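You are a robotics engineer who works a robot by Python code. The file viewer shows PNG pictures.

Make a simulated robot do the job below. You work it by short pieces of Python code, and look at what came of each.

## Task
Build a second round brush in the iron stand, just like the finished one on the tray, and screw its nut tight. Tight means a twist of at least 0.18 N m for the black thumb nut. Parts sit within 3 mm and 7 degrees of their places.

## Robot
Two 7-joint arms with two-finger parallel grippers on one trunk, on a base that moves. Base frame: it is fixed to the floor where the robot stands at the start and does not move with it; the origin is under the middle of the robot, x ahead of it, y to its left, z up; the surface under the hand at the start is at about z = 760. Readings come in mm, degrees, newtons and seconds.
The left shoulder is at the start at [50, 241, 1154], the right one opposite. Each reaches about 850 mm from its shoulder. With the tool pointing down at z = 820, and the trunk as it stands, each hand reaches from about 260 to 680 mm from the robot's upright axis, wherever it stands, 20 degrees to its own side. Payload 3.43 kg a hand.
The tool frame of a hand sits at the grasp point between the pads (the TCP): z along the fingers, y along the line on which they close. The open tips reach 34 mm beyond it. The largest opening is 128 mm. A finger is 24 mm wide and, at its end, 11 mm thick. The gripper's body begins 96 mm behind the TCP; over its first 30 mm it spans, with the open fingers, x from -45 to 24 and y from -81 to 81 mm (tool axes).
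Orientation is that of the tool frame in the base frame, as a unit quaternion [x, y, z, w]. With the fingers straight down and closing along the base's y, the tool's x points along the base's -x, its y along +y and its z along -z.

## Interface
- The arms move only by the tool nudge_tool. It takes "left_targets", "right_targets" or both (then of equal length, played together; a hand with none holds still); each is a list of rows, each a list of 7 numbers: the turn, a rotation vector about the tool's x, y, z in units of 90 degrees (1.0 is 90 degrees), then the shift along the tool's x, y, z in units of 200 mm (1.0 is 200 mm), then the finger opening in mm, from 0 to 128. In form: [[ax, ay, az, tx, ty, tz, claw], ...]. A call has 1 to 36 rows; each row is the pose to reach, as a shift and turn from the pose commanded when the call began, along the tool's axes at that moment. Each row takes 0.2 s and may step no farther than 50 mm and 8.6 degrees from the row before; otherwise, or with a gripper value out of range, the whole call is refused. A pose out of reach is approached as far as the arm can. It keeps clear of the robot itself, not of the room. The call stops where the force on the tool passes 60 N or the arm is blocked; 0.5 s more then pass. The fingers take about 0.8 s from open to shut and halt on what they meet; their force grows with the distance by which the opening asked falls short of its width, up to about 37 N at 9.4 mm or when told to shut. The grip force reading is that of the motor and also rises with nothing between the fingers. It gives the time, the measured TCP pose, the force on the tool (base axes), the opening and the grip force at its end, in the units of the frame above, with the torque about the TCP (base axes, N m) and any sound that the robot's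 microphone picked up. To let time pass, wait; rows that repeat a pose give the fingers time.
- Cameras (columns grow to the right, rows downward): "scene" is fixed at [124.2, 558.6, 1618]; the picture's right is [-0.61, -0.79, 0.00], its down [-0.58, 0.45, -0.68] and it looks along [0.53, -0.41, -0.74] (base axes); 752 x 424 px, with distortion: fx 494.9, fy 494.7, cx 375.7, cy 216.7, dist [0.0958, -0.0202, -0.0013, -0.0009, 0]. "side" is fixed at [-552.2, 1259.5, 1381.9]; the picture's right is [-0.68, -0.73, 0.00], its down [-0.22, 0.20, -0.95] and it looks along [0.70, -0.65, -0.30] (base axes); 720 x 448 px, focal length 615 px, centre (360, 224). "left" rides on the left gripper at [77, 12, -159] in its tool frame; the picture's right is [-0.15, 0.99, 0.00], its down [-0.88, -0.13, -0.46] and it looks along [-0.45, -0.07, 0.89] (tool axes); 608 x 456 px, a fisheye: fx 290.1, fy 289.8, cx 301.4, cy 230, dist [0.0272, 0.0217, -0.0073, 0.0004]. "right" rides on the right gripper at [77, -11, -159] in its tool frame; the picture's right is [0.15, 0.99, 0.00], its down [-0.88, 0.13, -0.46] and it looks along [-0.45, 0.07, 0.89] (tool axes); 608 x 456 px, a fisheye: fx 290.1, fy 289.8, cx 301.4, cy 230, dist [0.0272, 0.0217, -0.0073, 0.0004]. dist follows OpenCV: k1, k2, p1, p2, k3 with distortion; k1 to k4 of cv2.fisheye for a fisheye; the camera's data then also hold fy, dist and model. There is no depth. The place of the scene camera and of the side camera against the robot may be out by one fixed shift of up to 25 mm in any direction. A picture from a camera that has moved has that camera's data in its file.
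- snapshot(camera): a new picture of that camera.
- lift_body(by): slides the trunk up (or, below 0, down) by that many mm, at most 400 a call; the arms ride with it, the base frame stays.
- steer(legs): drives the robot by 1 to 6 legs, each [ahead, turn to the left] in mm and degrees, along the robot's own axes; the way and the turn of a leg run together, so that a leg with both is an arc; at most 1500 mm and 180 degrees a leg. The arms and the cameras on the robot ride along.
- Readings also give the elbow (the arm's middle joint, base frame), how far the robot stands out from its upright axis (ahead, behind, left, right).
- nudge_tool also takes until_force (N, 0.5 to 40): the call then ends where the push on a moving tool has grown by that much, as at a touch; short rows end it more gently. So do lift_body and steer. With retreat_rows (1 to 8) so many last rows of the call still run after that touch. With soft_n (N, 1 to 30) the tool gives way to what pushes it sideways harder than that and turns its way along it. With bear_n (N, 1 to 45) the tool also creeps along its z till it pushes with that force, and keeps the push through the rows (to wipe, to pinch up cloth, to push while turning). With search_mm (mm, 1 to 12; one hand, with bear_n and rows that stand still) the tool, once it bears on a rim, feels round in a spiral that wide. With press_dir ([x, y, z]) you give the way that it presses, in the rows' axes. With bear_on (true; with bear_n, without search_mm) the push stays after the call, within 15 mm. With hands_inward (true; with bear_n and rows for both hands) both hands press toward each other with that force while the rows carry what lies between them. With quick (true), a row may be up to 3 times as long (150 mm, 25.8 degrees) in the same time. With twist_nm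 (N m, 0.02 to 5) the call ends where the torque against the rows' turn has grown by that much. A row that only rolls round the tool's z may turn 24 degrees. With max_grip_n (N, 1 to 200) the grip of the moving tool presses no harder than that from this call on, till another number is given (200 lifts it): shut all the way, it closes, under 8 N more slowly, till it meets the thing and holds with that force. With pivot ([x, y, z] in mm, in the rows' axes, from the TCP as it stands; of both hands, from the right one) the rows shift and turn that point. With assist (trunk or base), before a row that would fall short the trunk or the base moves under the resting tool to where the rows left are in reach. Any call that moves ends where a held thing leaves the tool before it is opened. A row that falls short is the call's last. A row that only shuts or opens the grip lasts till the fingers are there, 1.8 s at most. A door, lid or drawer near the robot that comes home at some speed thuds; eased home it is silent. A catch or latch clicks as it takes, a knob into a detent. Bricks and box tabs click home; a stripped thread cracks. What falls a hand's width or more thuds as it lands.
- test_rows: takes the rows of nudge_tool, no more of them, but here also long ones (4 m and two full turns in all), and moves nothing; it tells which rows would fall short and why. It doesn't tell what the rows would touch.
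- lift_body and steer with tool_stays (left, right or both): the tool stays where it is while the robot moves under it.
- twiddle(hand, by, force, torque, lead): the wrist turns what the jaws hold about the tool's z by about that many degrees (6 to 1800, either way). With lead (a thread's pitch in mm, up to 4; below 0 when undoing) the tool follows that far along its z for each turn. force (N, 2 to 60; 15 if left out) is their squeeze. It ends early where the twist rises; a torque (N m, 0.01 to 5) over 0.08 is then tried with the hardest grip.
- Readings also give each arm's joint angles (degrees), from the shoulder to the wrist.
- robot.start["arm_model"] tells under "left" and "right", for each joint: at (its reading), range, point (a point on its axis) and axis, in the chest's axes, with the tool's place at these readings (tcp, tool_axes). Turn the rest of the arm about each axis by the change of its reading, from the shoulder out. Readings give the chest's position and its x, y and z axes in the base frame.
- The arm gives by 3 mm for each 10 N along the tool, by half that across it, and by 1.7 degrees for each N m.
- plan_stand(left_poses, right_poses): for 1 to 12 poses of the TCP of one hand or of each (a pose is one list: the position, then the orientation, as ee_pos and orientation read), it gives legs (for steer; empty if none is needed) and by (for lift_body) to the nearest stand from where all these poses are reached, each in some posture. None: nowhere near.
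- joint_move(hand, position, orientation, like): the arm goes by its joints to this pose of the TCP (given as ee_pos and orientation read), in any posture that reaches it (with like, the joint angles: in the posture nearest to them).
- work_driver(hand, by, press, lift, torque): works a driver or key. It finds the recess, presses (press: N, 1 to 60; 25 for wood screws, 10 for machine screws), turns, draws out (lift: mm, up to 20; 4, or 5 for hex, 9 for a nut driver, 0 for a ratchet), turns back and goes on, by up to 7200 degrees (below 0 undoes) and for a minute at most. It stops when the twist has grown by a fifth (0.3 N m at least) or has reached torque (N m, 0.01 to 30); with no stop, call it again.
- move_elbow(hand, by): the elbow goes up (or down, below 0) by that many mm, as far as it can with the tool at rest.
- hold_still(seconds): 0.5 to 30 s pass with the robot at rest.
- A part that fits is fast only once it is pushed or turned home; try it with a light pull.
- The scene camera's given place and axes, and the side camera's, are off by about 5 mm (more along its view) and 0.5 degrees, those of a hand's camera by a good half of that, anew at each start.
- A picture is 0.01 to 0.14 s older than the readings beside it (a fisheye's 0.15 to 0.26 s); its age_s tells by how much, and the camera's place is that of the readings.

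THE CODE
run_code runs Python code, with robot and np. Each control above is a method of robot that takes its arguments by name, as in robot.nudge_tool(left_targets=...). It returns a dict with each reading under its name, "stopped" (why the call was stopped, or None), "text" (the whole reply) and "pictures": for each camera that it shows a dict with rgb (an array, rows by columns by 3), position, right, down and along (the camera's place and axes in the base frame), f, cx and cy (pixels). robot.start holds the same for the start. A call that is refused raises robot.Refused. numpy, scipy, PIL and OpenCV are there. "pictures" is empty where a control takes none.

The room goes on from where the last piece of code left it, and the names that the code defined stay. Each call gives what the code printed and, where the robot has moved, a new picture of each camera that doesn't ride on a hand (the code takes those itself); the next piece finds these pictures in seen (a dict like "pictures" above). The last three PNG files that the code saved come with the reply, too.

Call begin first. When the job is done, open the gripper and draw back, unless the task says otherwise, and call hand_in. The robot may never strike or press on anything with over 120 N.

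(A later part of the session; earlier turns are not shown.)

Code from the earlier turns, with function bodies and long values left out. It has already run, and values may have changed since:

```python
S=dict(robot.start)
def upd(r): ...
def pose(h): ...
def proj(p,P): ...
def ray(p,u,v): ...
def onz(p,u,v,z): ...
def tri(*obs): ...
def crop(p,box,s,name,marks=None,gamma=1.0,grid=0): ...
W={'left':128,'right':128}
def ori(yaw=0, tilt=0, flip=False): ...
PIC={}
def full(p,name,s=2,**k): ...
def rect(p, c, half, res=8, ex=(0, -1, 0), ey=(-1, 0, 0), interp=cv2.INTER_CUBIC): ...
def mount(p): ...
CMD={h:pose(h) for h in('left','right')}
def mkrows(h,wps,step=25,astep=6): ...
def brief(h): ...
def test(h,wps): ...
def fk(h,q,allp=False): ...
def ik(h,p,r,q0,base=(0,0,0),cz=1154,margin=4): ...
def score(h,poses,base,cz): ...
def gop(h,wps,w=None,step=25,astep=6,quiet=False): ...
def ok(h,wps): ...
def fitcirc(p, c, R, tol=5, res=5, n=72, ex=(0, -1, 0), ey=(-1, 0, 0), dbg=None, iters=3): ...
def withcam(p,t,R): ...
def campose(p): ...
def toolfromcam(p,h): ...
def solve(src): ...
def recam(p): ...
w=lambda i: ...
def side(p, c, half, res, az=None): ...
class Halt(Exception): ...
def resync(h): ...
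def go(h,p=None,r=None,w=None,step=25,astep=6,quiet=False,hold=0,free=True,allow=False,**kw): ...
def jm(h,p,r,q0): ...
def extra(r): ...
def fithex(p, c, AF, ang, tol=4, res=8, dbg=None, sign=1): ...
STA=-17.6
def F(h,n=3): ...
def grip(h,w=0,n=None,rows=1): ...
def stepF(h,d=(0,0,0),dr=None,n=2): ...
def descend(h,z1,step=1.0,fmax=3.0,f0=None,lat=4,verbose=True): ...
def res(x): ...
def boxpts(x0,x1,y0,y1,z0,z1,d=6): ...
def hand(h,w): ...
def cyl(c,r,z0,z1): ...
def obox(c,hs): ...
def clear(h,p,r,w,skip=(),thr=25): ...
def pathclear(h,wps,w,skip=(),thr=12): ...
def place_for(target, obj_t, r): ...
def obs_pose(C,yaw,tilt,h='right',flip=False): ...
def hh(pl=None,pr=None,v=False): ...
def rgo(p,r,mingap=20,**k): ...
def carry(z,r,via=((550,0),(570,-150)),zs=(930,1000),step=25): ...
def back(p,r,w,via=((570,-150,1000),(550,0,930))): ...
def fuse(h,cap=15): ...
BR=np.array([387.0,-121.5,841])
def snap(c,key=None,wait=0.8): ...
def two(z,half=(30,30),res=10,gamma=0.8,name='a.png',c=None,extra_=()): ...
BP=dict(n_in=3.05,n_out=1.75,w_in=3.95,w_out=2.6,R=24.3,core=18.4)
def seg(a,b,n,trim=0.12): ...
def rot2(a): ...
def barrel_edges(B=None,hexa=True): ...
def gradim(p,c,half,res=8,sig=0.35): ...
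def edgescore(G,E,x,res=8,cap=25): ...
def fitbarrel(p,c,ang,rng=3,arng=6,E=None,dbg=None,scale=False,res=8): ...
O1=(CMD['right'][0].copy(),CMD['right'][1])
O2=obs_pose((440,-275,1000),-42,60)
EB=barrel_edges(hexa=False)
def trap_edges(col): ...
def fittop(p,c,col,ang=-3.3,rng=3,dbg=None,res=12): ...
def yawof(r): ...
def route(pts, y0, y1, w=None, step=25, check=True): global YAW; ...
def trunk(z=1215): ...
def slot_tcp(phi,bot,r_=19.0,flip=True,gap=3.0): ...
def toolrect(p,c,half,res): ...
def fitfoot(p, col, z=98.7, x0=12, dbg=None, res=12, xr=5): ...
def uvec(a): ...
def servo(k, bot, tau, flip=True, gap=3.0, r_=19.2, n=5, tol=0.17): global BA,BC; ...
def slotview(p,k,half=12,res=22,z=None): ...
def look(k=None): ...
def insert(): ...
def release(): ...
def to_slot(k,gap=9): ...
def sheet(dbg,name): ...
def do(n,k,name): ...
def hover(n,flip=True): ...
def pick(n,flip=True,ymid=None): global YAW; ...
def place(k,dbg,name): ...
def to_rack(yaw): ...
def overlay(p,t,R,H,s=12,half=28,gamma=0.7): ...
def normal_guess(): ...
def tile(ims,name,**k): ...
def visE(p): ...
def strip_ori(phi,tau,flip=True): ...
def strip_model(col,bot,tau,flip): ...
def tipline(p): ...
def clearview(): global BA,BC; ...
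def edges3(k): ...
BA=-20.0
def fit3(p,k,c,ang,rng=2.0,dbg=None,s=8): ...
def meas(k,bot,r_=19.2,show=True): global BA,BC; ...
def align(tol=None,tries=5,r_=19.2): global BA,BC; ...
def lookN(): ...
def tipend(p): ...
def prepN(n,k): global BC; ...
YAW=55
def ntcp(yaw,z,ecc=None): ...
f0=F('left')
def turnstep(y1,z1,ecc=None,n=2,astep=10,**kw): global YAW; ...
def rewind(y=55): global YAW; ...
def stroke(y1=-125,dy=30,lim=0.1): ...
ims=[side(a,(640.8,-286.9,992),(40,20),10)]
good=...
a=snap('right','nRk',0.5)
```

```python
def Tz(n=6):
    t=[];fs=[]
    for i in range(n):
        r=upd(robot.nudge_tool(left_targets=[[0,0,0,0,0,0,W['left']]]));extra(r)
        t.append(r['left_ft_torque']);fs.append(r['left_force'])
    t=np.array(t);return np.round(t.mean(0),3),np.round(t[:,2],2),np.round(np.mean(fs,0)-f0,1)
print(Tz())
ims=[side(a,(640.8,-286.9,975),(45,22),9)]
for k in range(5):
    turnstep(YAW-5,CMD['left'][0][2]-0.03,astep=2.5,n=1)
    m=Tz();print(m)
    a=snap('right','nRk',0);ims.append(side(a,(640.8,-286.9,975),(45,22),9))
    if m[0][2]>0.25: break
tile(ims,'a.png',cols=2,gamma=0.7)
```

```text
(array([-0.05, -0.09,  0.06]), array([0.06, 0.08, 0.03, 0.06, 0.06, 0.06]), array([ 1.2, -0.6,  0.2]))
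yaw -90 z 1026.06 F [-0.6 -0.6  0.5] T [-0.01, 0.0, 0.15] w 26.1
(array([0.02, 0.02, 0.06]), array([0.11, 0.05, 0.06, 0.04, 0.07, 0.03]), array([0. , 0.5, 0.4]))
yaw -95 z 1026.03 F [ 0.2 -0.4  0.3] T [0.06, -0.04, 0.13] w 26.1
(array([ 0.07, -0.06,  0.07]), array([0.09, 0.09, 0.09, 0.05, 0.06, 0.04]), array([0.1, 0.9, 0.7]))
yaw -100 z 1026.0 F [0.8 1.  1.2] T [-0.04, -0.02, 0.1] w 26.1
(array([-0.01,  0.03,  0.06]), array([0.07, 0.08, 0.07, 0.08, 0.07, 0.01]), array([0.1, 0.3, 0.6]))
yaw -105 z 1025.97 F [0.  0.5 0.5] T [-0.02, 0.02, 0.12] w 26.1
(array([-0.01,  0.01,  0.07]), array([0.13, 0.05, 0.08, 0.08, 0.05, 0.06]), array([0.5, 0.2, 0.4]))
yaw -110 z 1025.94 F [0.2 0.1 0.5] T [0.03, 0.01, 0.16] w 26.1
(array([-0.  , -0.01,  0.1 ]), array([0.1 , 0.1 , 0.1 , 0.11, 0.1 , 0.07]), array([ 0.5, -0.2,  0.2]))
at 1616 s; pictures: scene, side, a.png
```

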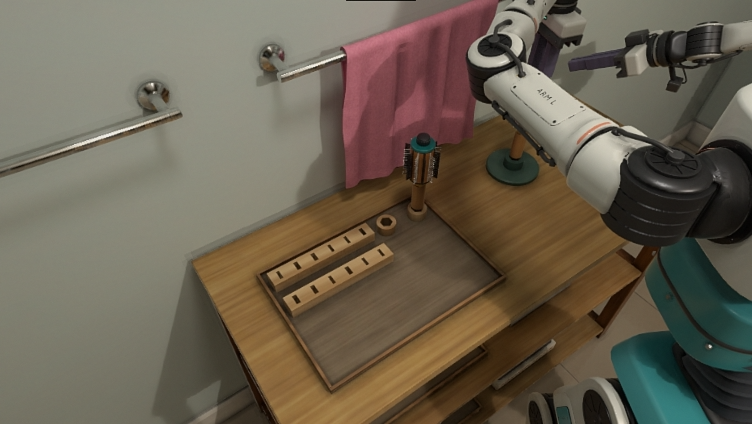

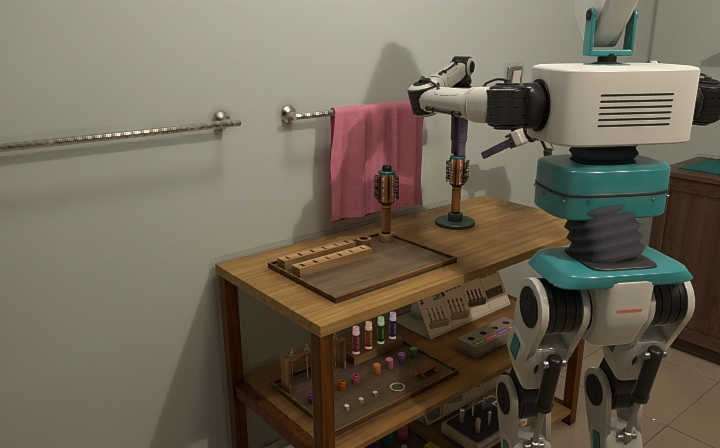

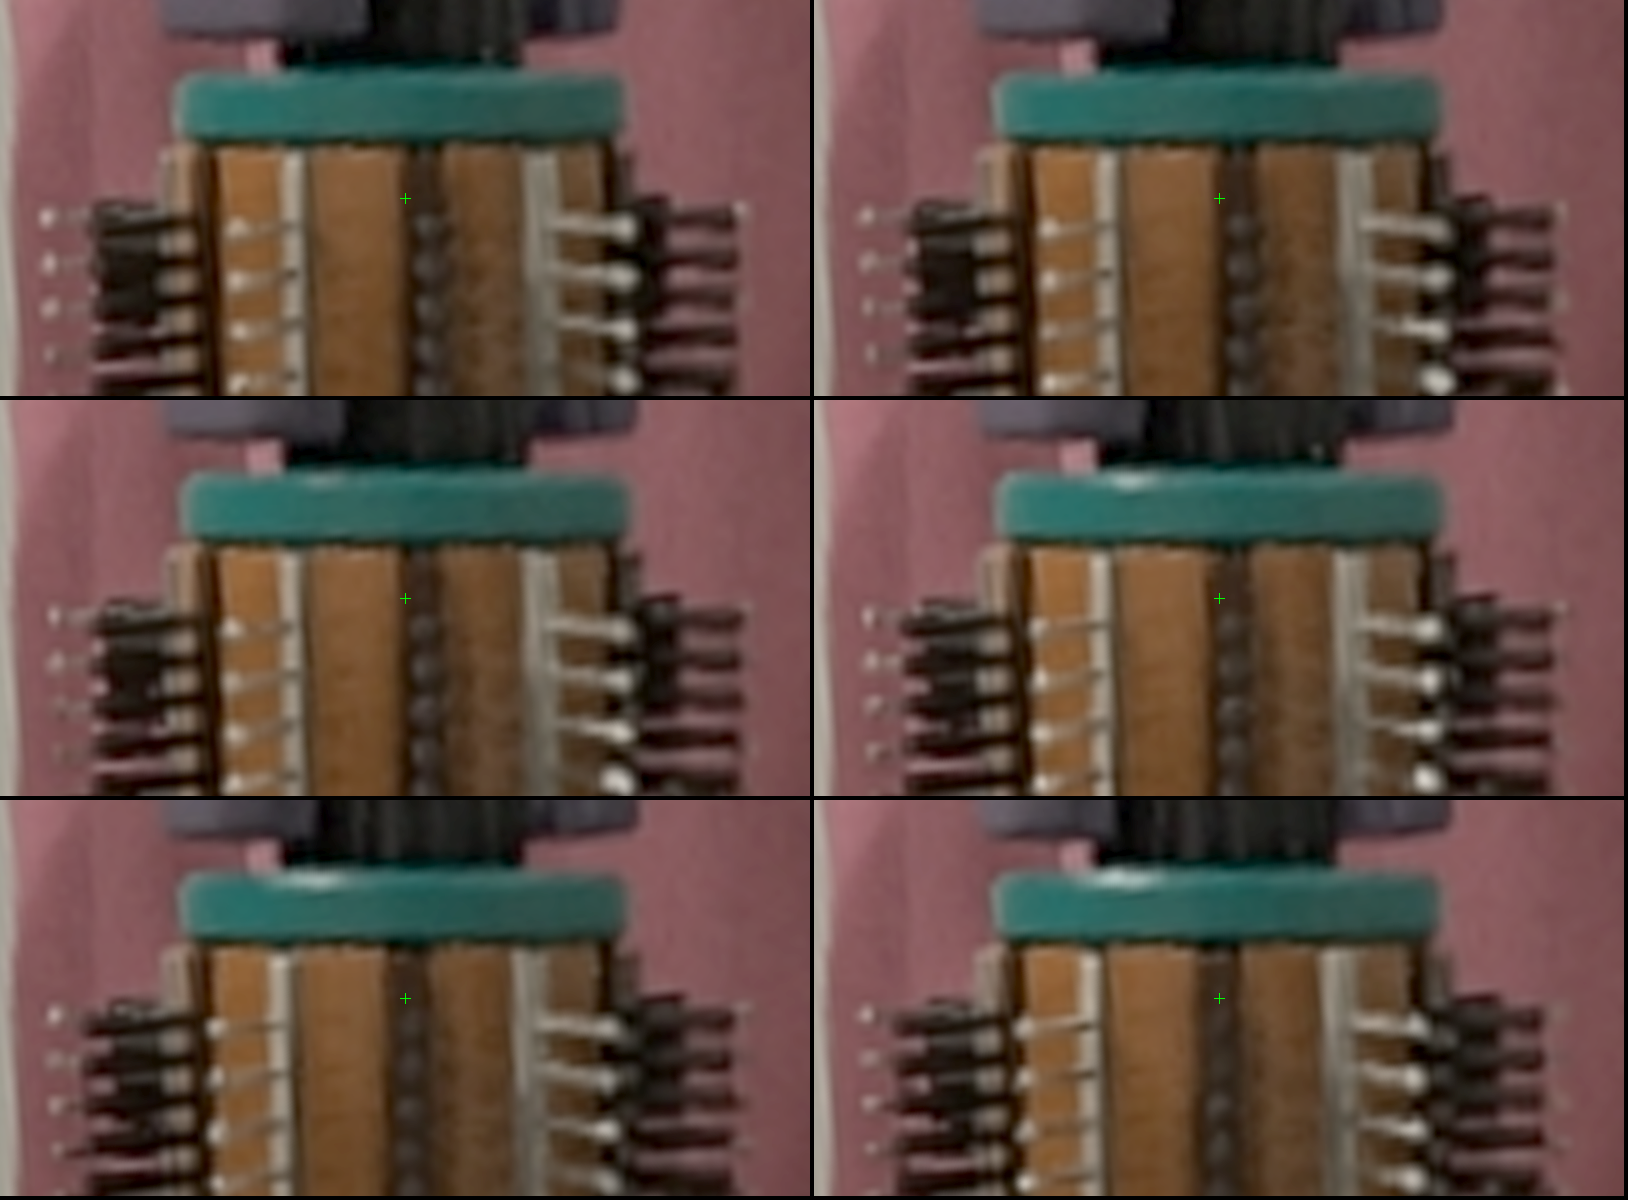

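```python
ims=[]
for pp in (PIC['sR'],PIC['beforeTight'],a):
    ims.append(side(pp,(640.8,-286.9,790),(40,35),7.5))
for pp in (PIC['sR'],PIC['beforeTight'],a):
    ims.append(rect(pp,(640.8,-286.9,770),(62,54),4.84))
tile(ims,'a.png',cols=3,gamma=0.55)
full(a,'b.png')
print(STA, BA)
```

```text
-17.6 -18.86
at 1616 s; pictures: a.png, b.png
```

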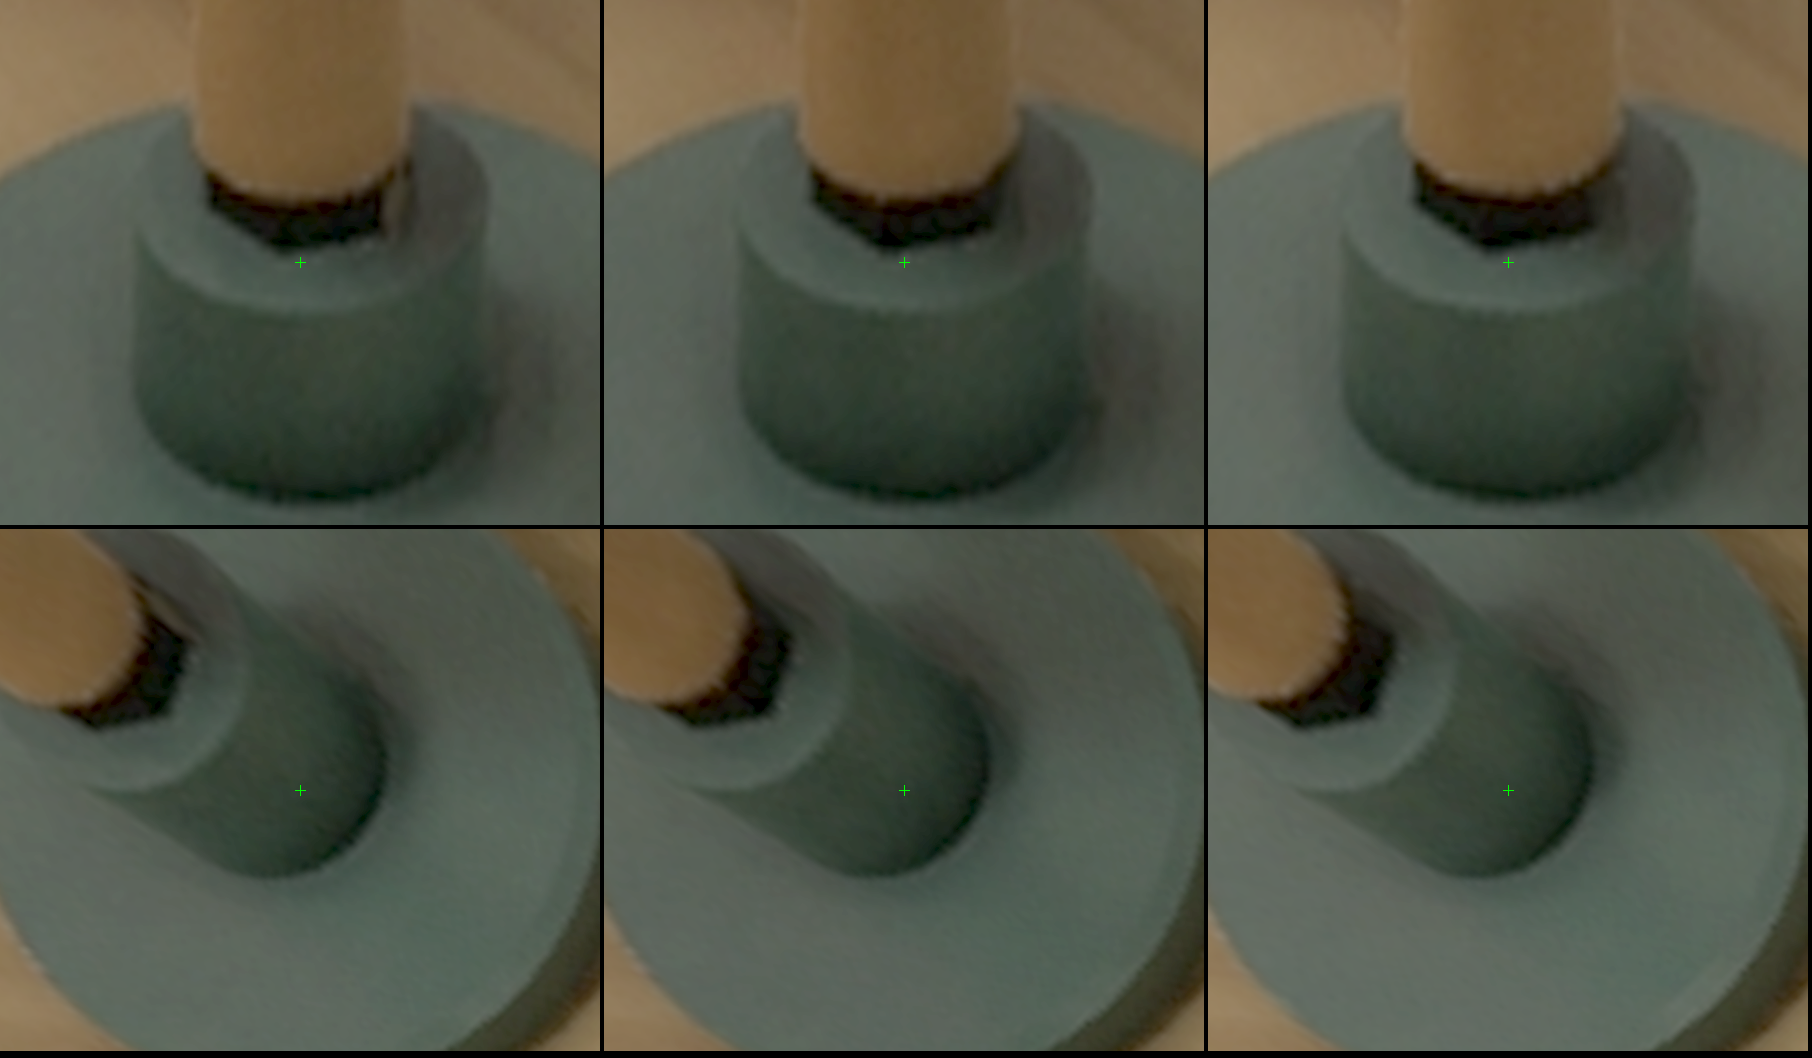

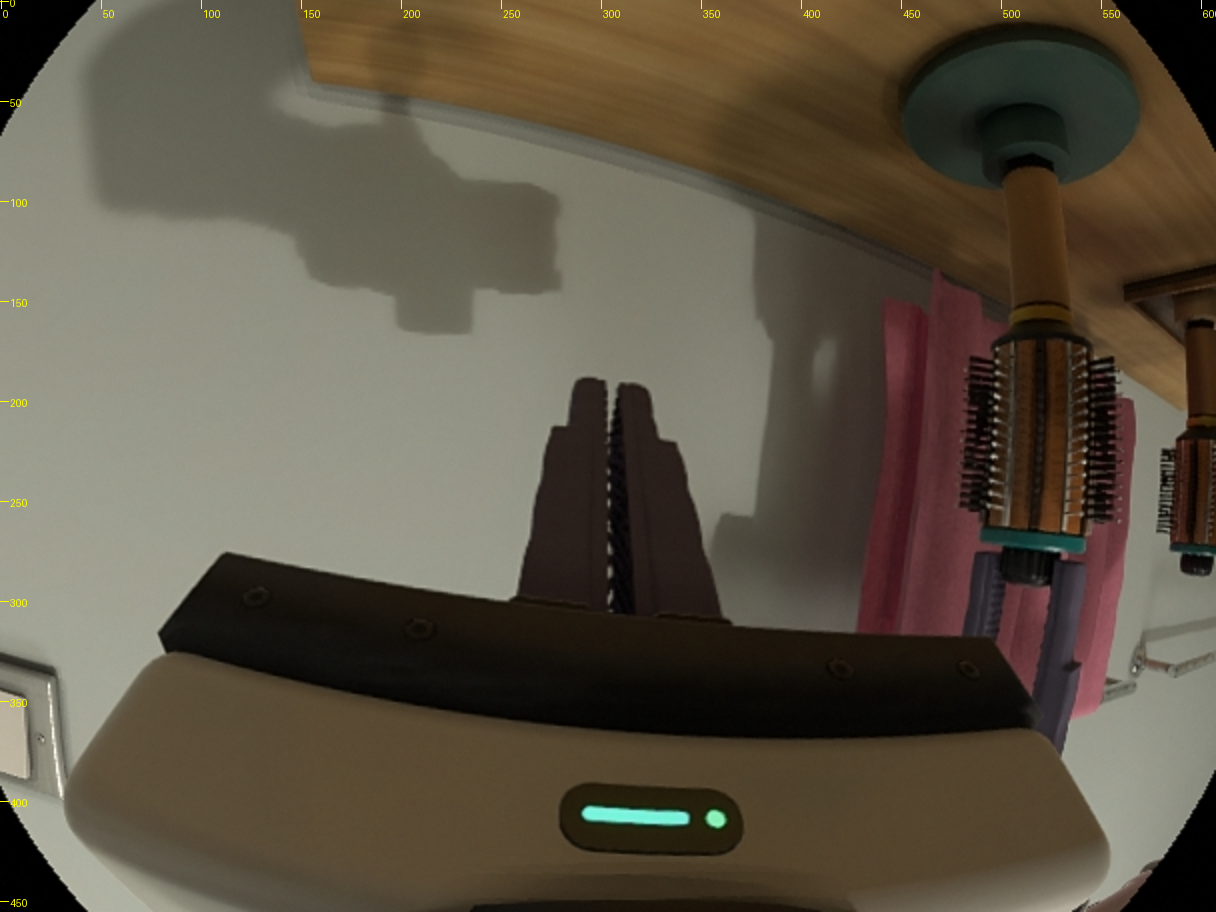

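```python
rewind()
print('free',Tz(6))
grip('left',0,n=200)
print('gripped',Tz(4))
ims=[];ims2=[]
def look2():
    a=snap('right','nRk',0.5);ims.append(side(a,(640.8,-286.9,980),(45,22),6.6));ims2.append(side(a,(640.8,-286.9,797),(30,14.7),9.9));return a
look2()
try:
    for k in range(2):
        turnstep(YAW-50,CMD['left'][0][2]-0.15,astep=2.5,n=0,twist_nm=0.27 if k==0 else 0.18)
        print(S['text'][:300]);print(Tz(3));look2()
except Halt as e:
    print('halt',e);print(Tz(3));look2()
tile(ims+ims2,'a.png',cols=len(ims),gamma=0.6)
```

```text
left pos [ 640.5 -286.2 1026.5] -cmd [-0.7   1.    0.56] [ 0.13 -0.19  0.05] F [-0.5, 0.4, 0.6] T [-0.02, -0.01, 0.03] w 38.0 g 0.1 J [  87   24  -73   66   80 -103  -36] stop None
free (array([-0.01,  0.  , -0.01]), array([ 0.  ,  0.02, -0.01, -0.01, -0.04, -0.01]), array([ 0.7, -0.2,  0.9]))
left pos [ 640.3 -287.3 1025.4] -cmd [-0.9  -0.1  -0.54] [ 0.05 -0.1  -0.23] F [0.4, 0.0, 0.3] T [-0.01, -0.01, 0.02] w 26.6 g 37.1 J [  82   23  -66   66   74 -106  128] stop None
gripped (array([-0.01,  0.01, -0.  ]), array([ 0.02, -0.02,  0.  , -0.01]), array([ 0.6, -0.1,  0.6]))
yaw 5 z 1025.79 F [ 1.4 -0.4  3.5] T [0.02, -0.03, 0.23] w 26.6
t: 1629.7
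left_ee_pos: [641.2, -285.8, 1026.1]
left_orientation: [-0.048, 0.999, 0.002, 0.001]
left_force: [1.1, -0.4, 3.0]
left_ft_torque: [0.02, -0.03, 0.23]
left_width: 26.6
left_grip_force: 37.2
left_joint angles: [86.0, 23.8, -71.3, 65.4, 79.2, -104.0, 79.4]
left_elbow: [541.5, -13.2, 1191.3]
r
(array([ 0.01, -0.02,  0.15]), array([0.14, 0.14, 0.16]), array([ 0.6, -0. ,  3.4]))
  >> stopped in row 20 (left hand): the torque grew by the amount asked; the commanded pose is now the measured one
t: 1636.4
left_ee_pos: [641.1, -286.2, 1026.0]
left_orientation: [0.357, 0.934, 0.002, 0.003]
left_force: [0.7, 0.5, 0.3]
left_ft_torque: [0.07, 0.01, 0.02]
left_width: 26.6
left_grip_force: 37.0
left_joint angles: [86.1, 23.9, -71.6, 65.7, 79.3, -103.8, 32.5]
left_elbow: [539.1, -10.5, 1192.2]
right_ee_pos: [652.8, -483.4, 974.5]
right_orientation: [-0.076, 0.864, 0.043, 0.496]
right_force: [0.8, -0.2, 0.0]
right_ft_torque: [0.0, 0.01, 0.0]
right_width: 3.4
right_grip_force: 0.1
right_joint angles: [97.1, 13.7, -127.0, 68.0, -127.0, 1.9, -120.3]
right_elbow: [186.1, -555.0, 1232.6]
left joints allow a turn about the tool's z of: [200.0, -140.0]
trunk travel left (down, up): [-378.0, 23.0]
robot x, y, heading: [61.6, -108.4, -34.1]
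stands out: [731.0, 280.0, 421.0, 374.0]
chest position: [63.4, -107.4, 1205.8]
chest axes: [[0.826, -0.5637, 0.0], [0.5637, 0.826, 0.0], [0.0, 0.0, 1.0]]
stopped in row 20 (left hand): the torque grew by the amount asked; the commanded pose is now the measured one
halt stopped in row 20 (left hand): the torque grew by the amount asked; the commanded pose is now the measured one
(array([ 0.  , -0.  ,  0.02]), array([0.01, 0.03, 0.01]), array([ 0.4, -0. ,  0.8]))
at 1638 s; pictures: scene, side, a.png
```

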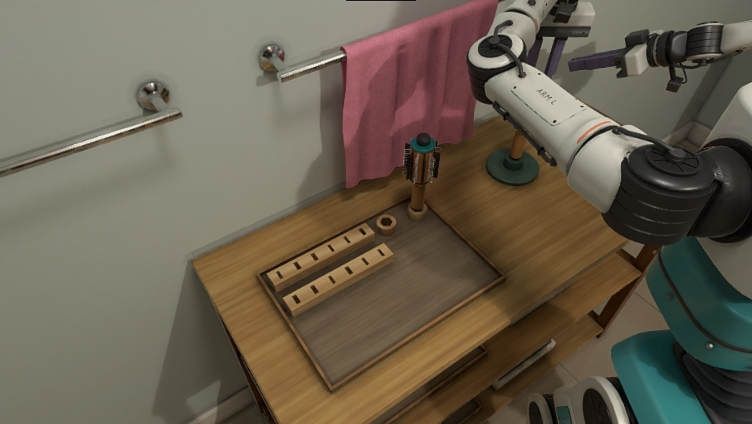

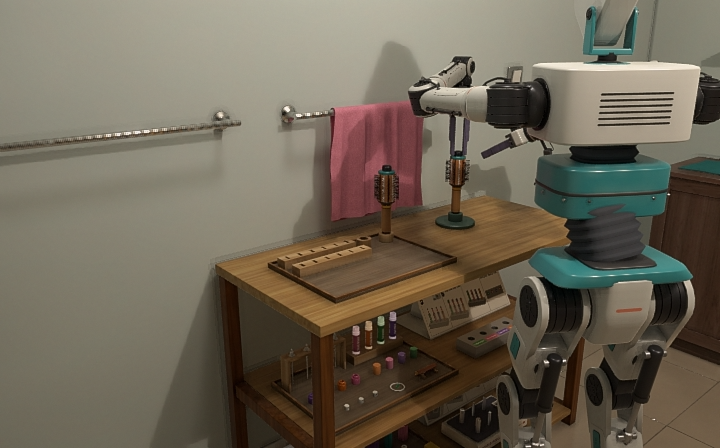

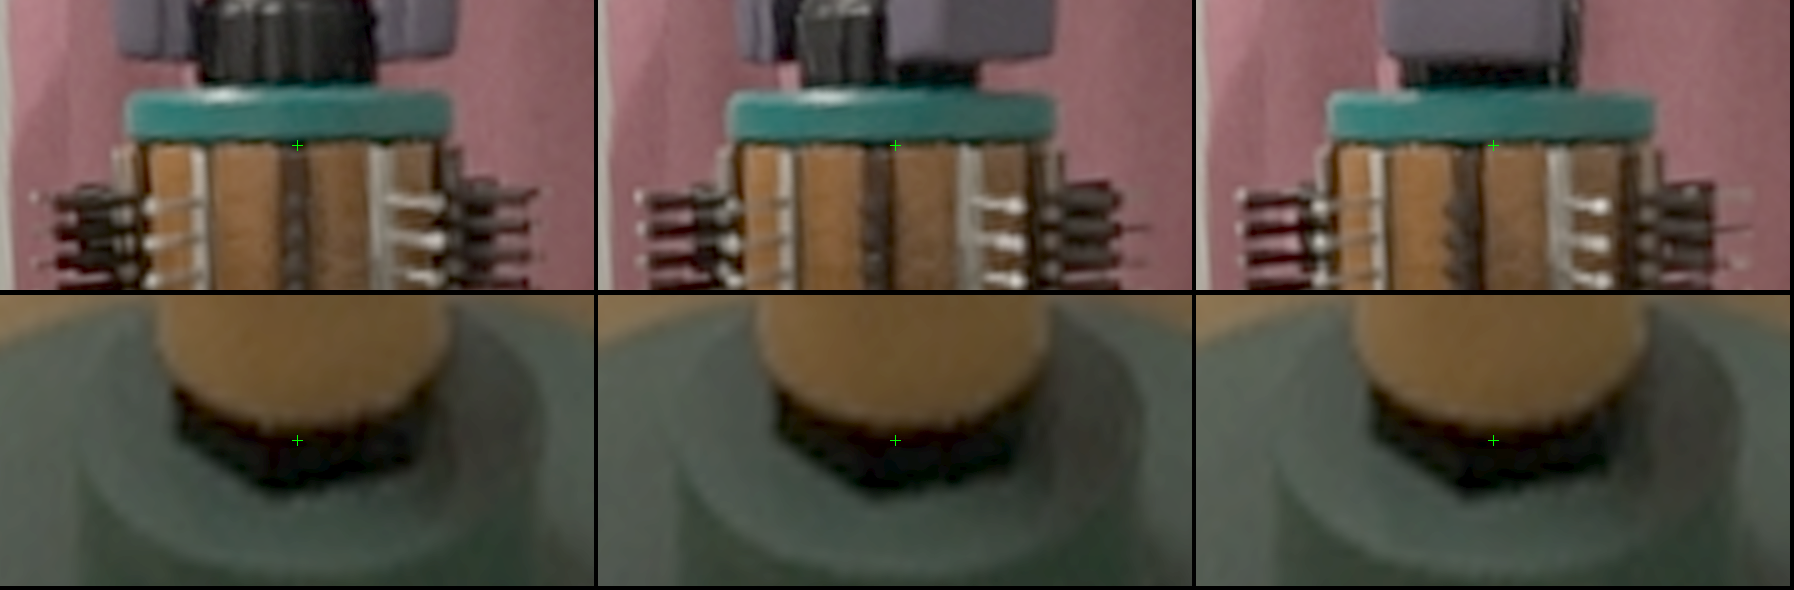

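```python
YAW=yawof(CMD['left'][1]) if callable(yawof) else YAW
print(YAW,CMD['left'][0])
print([(k,np.round(v['position']).tolist()) for k,v in PIC.items() if isinstance(v,dict) and 'position' in v])
print(BR,BP if 'BP' in globals() else None, EB.shape if hasattr(EB,'shape') else type(EB))
```

```text
-41.83711345049999 [ 641.1 -286.2 1026. ]
[('b1', [386.0, -40.0, 1076.0]), ('b2', [485.0, -32.0, 1060.0]), ('b3', [409.0, -18.0, 919.0]), ('c0', [398.0, -120.0, 1137.0]), ('c1', [399.0, -121.0, 1018.0]), ('v0', [363.0, -144.0, 1091.0]), ('v1', [410.0, -176.0, 1059.0]), ('v2', [421.0, -177.0, 1071.0]), ('v3', [496.0, -284.0, 1061.0]), ('v4', [515.0, -344.0, 994.0]), ('v5', [403.0, -314.0, 1016.0]), ('v6', [418.0, -260.0, 1070.0]), ('v7', [421.0, -134.0, 1070.0]), ('r0', [511.0, 293.0, 1086.0]), ('w0', [454.0, 156.0, 1136.0]), ('w1', [461.0, 252.0, 1116.0]), ('w2', [511.0, 302.0, 1076.0]), ('w3', [495.0, 254.0, 1056.0]), ('w4', [510.0, 254.0, 1076.0]), ('w5', [434.0, 192.0, 1009.0]), ('w6', [405.0, 252.0, 963.0]), ('w7', [477.0, 304.0, 1031.0]), ('w8', [543.0, 300.0, 1077.0]), ('w9', [558.0, 283.0, 1097.0]), ('w10', [577.0, 236.0, 1157.0]), ('w11', [550.0, 338.0, 1080.0]), ('w12', [445.0, 287.0, 1160.0]), ('s0', [540.0, -224.0, 1056.0]), ('s1', [620.0, -264.0, 1036.0]), ('s2', [636.0, -231.0, 1036.0]), ('s3', [584.0, -323.0, 1036.0]), ('s4', [481.0, -220.0, 926.0]), ('p0', [493.0, 109.0, 1156.0]), ('p1', [597.0, 109.0, 1211.0]), ('p2', [623.0, 109.0, 1211.0]), ('p3', [597.0, 109.0, 1156.0]), ('p4', [598.0, 108.0, 1106.0]), ('p5', [598.0, 108.0, 1156.0]), ('p6', [570.0, -253.0, 1146.0]), ('p7', [570.0, -253.0, 1111.0]), ('q0', [570.0, -253.0, 1113.0]), ('q1', [570.0, -253.0, 1211.0]), ('h0', [579.0, 224.0, 987.0]), ('h1', [625.0, 200.0, 908.0]), ('h2', [625.0, 200.0, 908.0]),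 ('h3', [625.0, 200.0, 923.0]), ('o0', [478.0, -525.0, 985.0]), ('o1', [473.0, -130.0, 973.0]), ('g0', [508.0, 402.0, 991.0]), ('g1', [397.0, -43.0, 994.0]), ('g2', [397.0, -43.0, 994.0]), ('g3', [397.0, -43.0, 1019.0]), ('oR', [478.0, -525.0, 985.0]), ('oL', [582.0, -232.0, 1169.0]), ('k0', [402.0, -117.0, 966.0]), ('k1', [396.0, -116.0, 966.0]), ('k2', [408.0, -113.0, 966.0]), ('k3', [396.0, -113.0, 966.0]), ('m0', [596.0, -221.0, 1133.0]), ('m1', [597.0, -222.0, 1211.0]), ('n0', [623.0, 189.0, 971.0]), ('n1', [624.0, 229.0, 971.0]), ('n2', [622.0, 154.0, 971.0]), ('t0', [616.0, 367.0, 1043.0]), ('t1', [619.0, 367.0, 1022.0]), ('t2', [694.0, 219.0, 1022.0]), ('t3', [694.0, 219.0, 1057.0]), ('t4', [480.0, -93.0, 1196.0]), ('t5', [611.0, -236.0, 1169.0]), ('t6', [629.0, -191.0, 1222.0]), ('oC', [646.0, -278.0, 1221.0]), ('cap0', [508.0, 402.0, 991.0]), ('cap1', [509.0, 403.0, 959.0]), ('cap2', [509.0, 403.0, 959.0]), ('cap3', [509.0, 403.0, 971.0]), ('sR', [478.0, -525.0, 985.0]), ('sL', [584.0, -233.0, 1206.0]), ('nut0', [588.0, 256.0, 1026.0]), ('nut1', [649.0, 233.0, 991.0]), ('sd', [-552.0, 1260.0, 1382.0]), ('sc', [124.0, 559.0, 1618.0]), ('nut2', [701.0, 233.0, 972.0]), ('nut3', [701.0, 233.0, 953.0]), ('nut4', [701.0, 233.0, 953.0]), ('nut5', [701.0, 233.0, 967.0]), ('nR', [478.0, -525.0, 985.0]), ('nL', [583.0, -233.0, 1204.0]), ('nR1', [478.0, -525.0, 985.0]), ('nR2', [478.0, -525.0, 985.0]), ('nR3', [478.0, -525.0, 985.0]), ('nR4', [478.0, -525.0, 985.0]), ('nL4', [587.0, -345.0, 1185.0]), ('nR5', [478.0, -525.0, 985.0]), ('nR6', [478.0, -525.0, 985.0]), ('nR7', [478.0, -525.0, 985.0]), ('nRk', [478.0, -525.0, 985.0]), ('beforeTight', [478.0, -525.0, 985.0]), ('scB', [124.0, 559.0, 1618.0])]
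[ 387.  -121.5  841. ] {'n_in': np.float64(2.9572152909023823), 'n_out': np.float64(1.756517984341545), 'w_in': np.float64(4.029085410367161), 'w_out': np.float64(2.5185599289955167), 'R': np.float64(24.387242081018783), 'core': np.float64(18.283316947804213)} (216, 5)
at 1638 s; pictures: none, as the robot has not moved
```

```python
ims=[rect(PIC['oC'],(640.8,-287.2,980),(12,12),24),rect(PIC['t6'],(640.8,-287.2,980),(12,12),24),rect(PIC['m0'],(640.8,-287.2,945),(14,14),20.5),rect(PIC['t2'],(PIC['t2']['position'][0]+70,PIC['t2']['position'][1]-10,850),(60,60),4.8)]
tile(ims,'a.png',cols=2,gamma=0.6)
for k in ('k0','t0'): print(k,PIC[k]['along'])
full(PIC['t0'],'b.png')
```

```text
k0 [-0.06 -0.45 -0.89]
t0 [ 0.44 -0.1  -0.89]
at 1638 s; pictures: a.png, b.png
```

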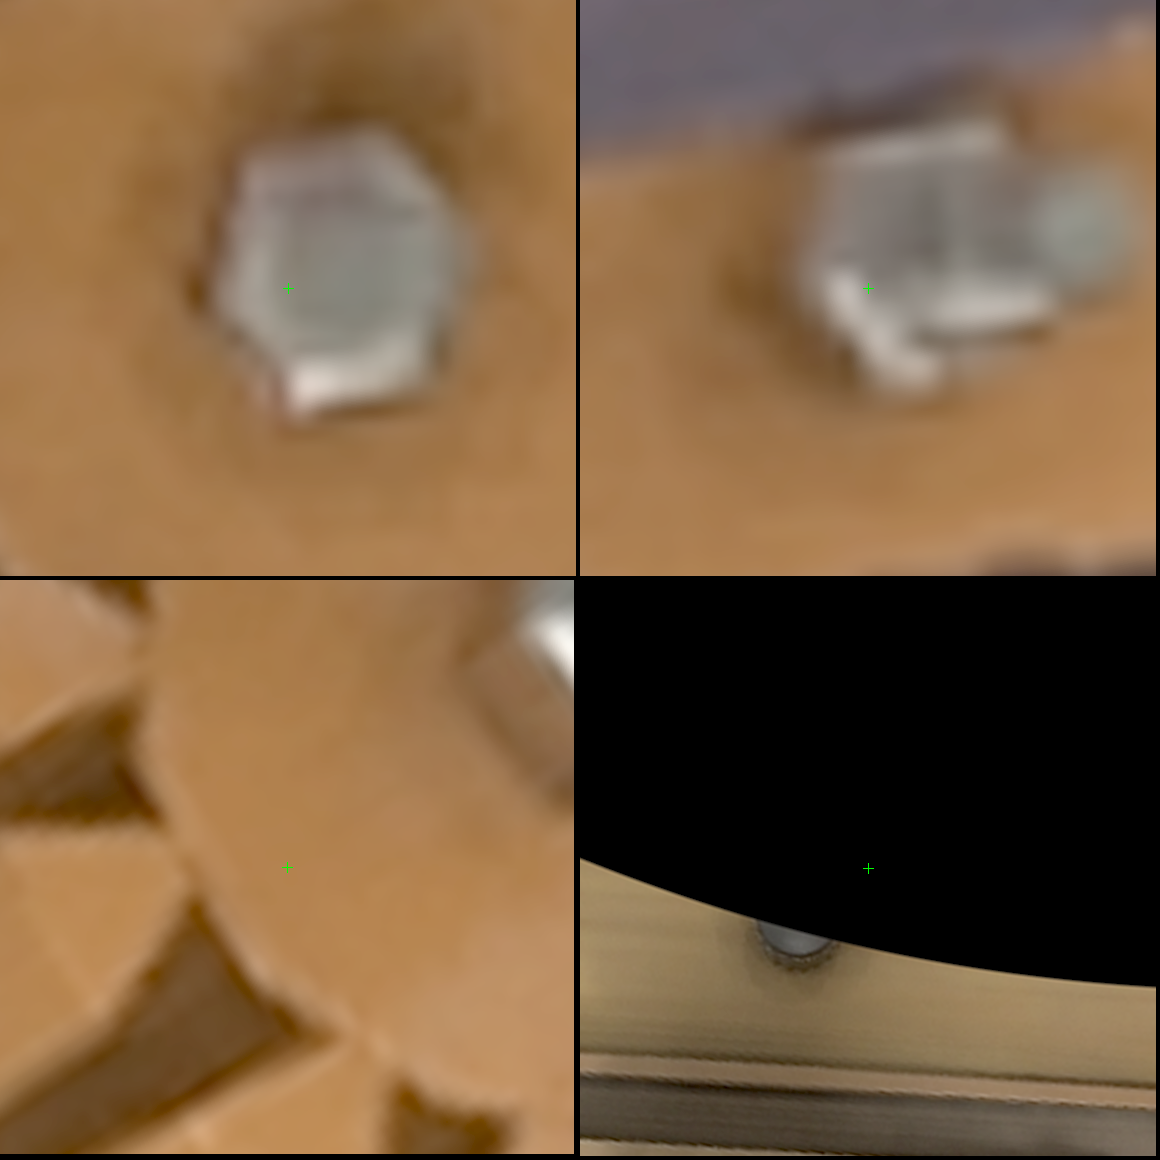

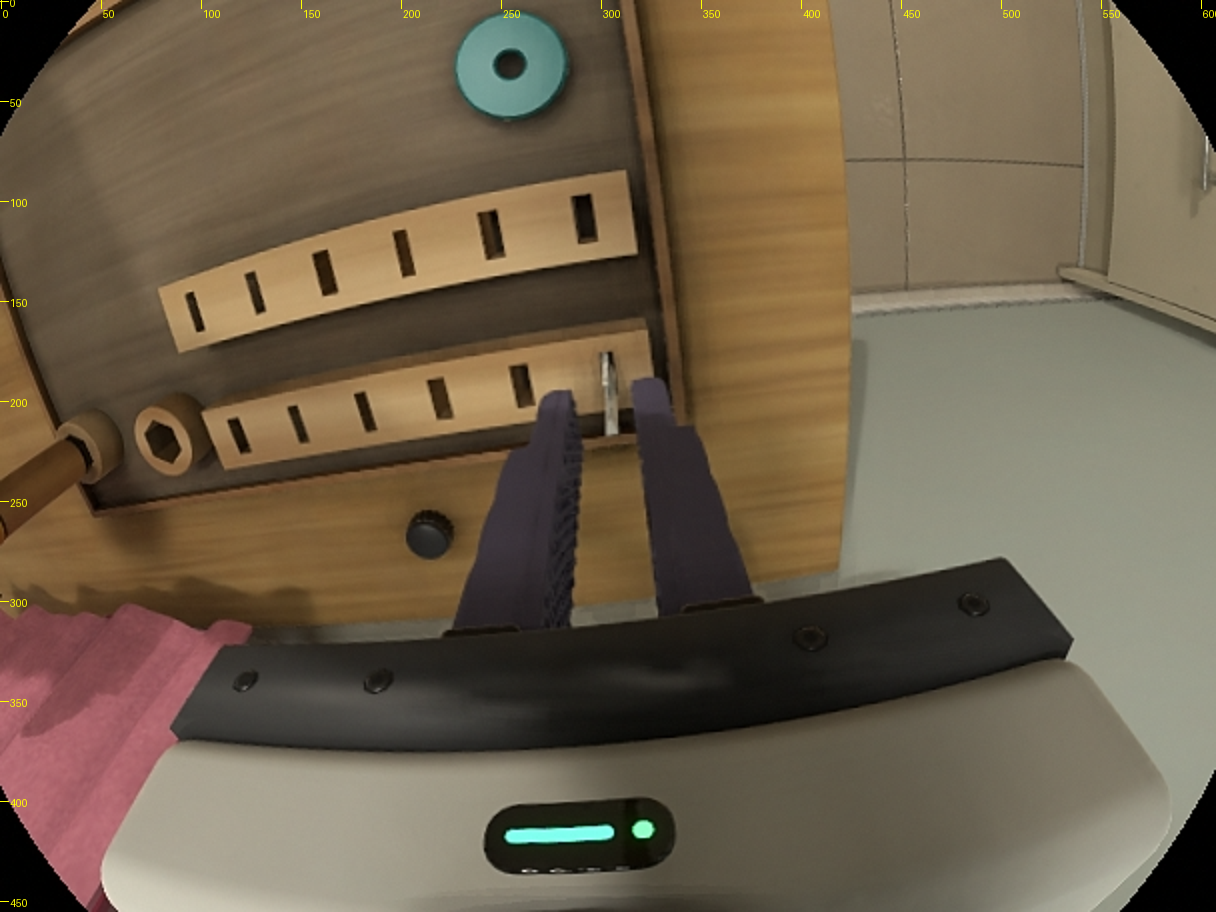

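```python
grip('left',44)
go('left',CMD['left'][0]+[0,0,12],step=6,quiet=True)
go('left',[641,-287,1062],ori(-35,0),step=10);YAW=-35
b=snap('left','fL');a=snap('right','fR',0)
print(O1,O2)
tile([rect(b,(640.8,-287.2,975),55,7),side(a,(640.8,-286.9,900),(60,125),3.08)],'a.png',cols=2,gamma=0.7)
```

```text
left pos [ 641.3 -286.2 1026. ] -cmd [0.2 0.  0. ] [-0.07  0.15 -0.  ] F [0.2, -0.7, -0.3] T [-0.02, -0.01, -0.01] w 43.8 g 0.1 J [  86   24  -72   66   79 -104   32] stop None
left pos [ 640.8 -288.5 1061.2] -cmd [-0.2 -1.5 -0.8] [ 0.1   0.33 -0.17] F [-0.1, 0.1, 0.1] T [0.0, -0.03, 0.0] w 43.8 g 0.1 J [  90   23  -71   63   81 -107   38] stop None
(array([ 652.44, -482.71,  974.19]), Rotation.from_matrix(array([[-0.49, -0.17,  0.85],
                            [-0.09,  0.98,  0.15],
                            [-0.87,  0.  , -0.5 ]]))) (array([ 580.8 , -386.53,  989.06]), Rotation.from_matrix(array([[-0.37,  0.67,  0.64],
                            [ 0.33,  0.74, -0.58],
                            [-0.87,  0.  , -0.5 ]])))
at 1641 s; pictures: scene, side, a.png
```

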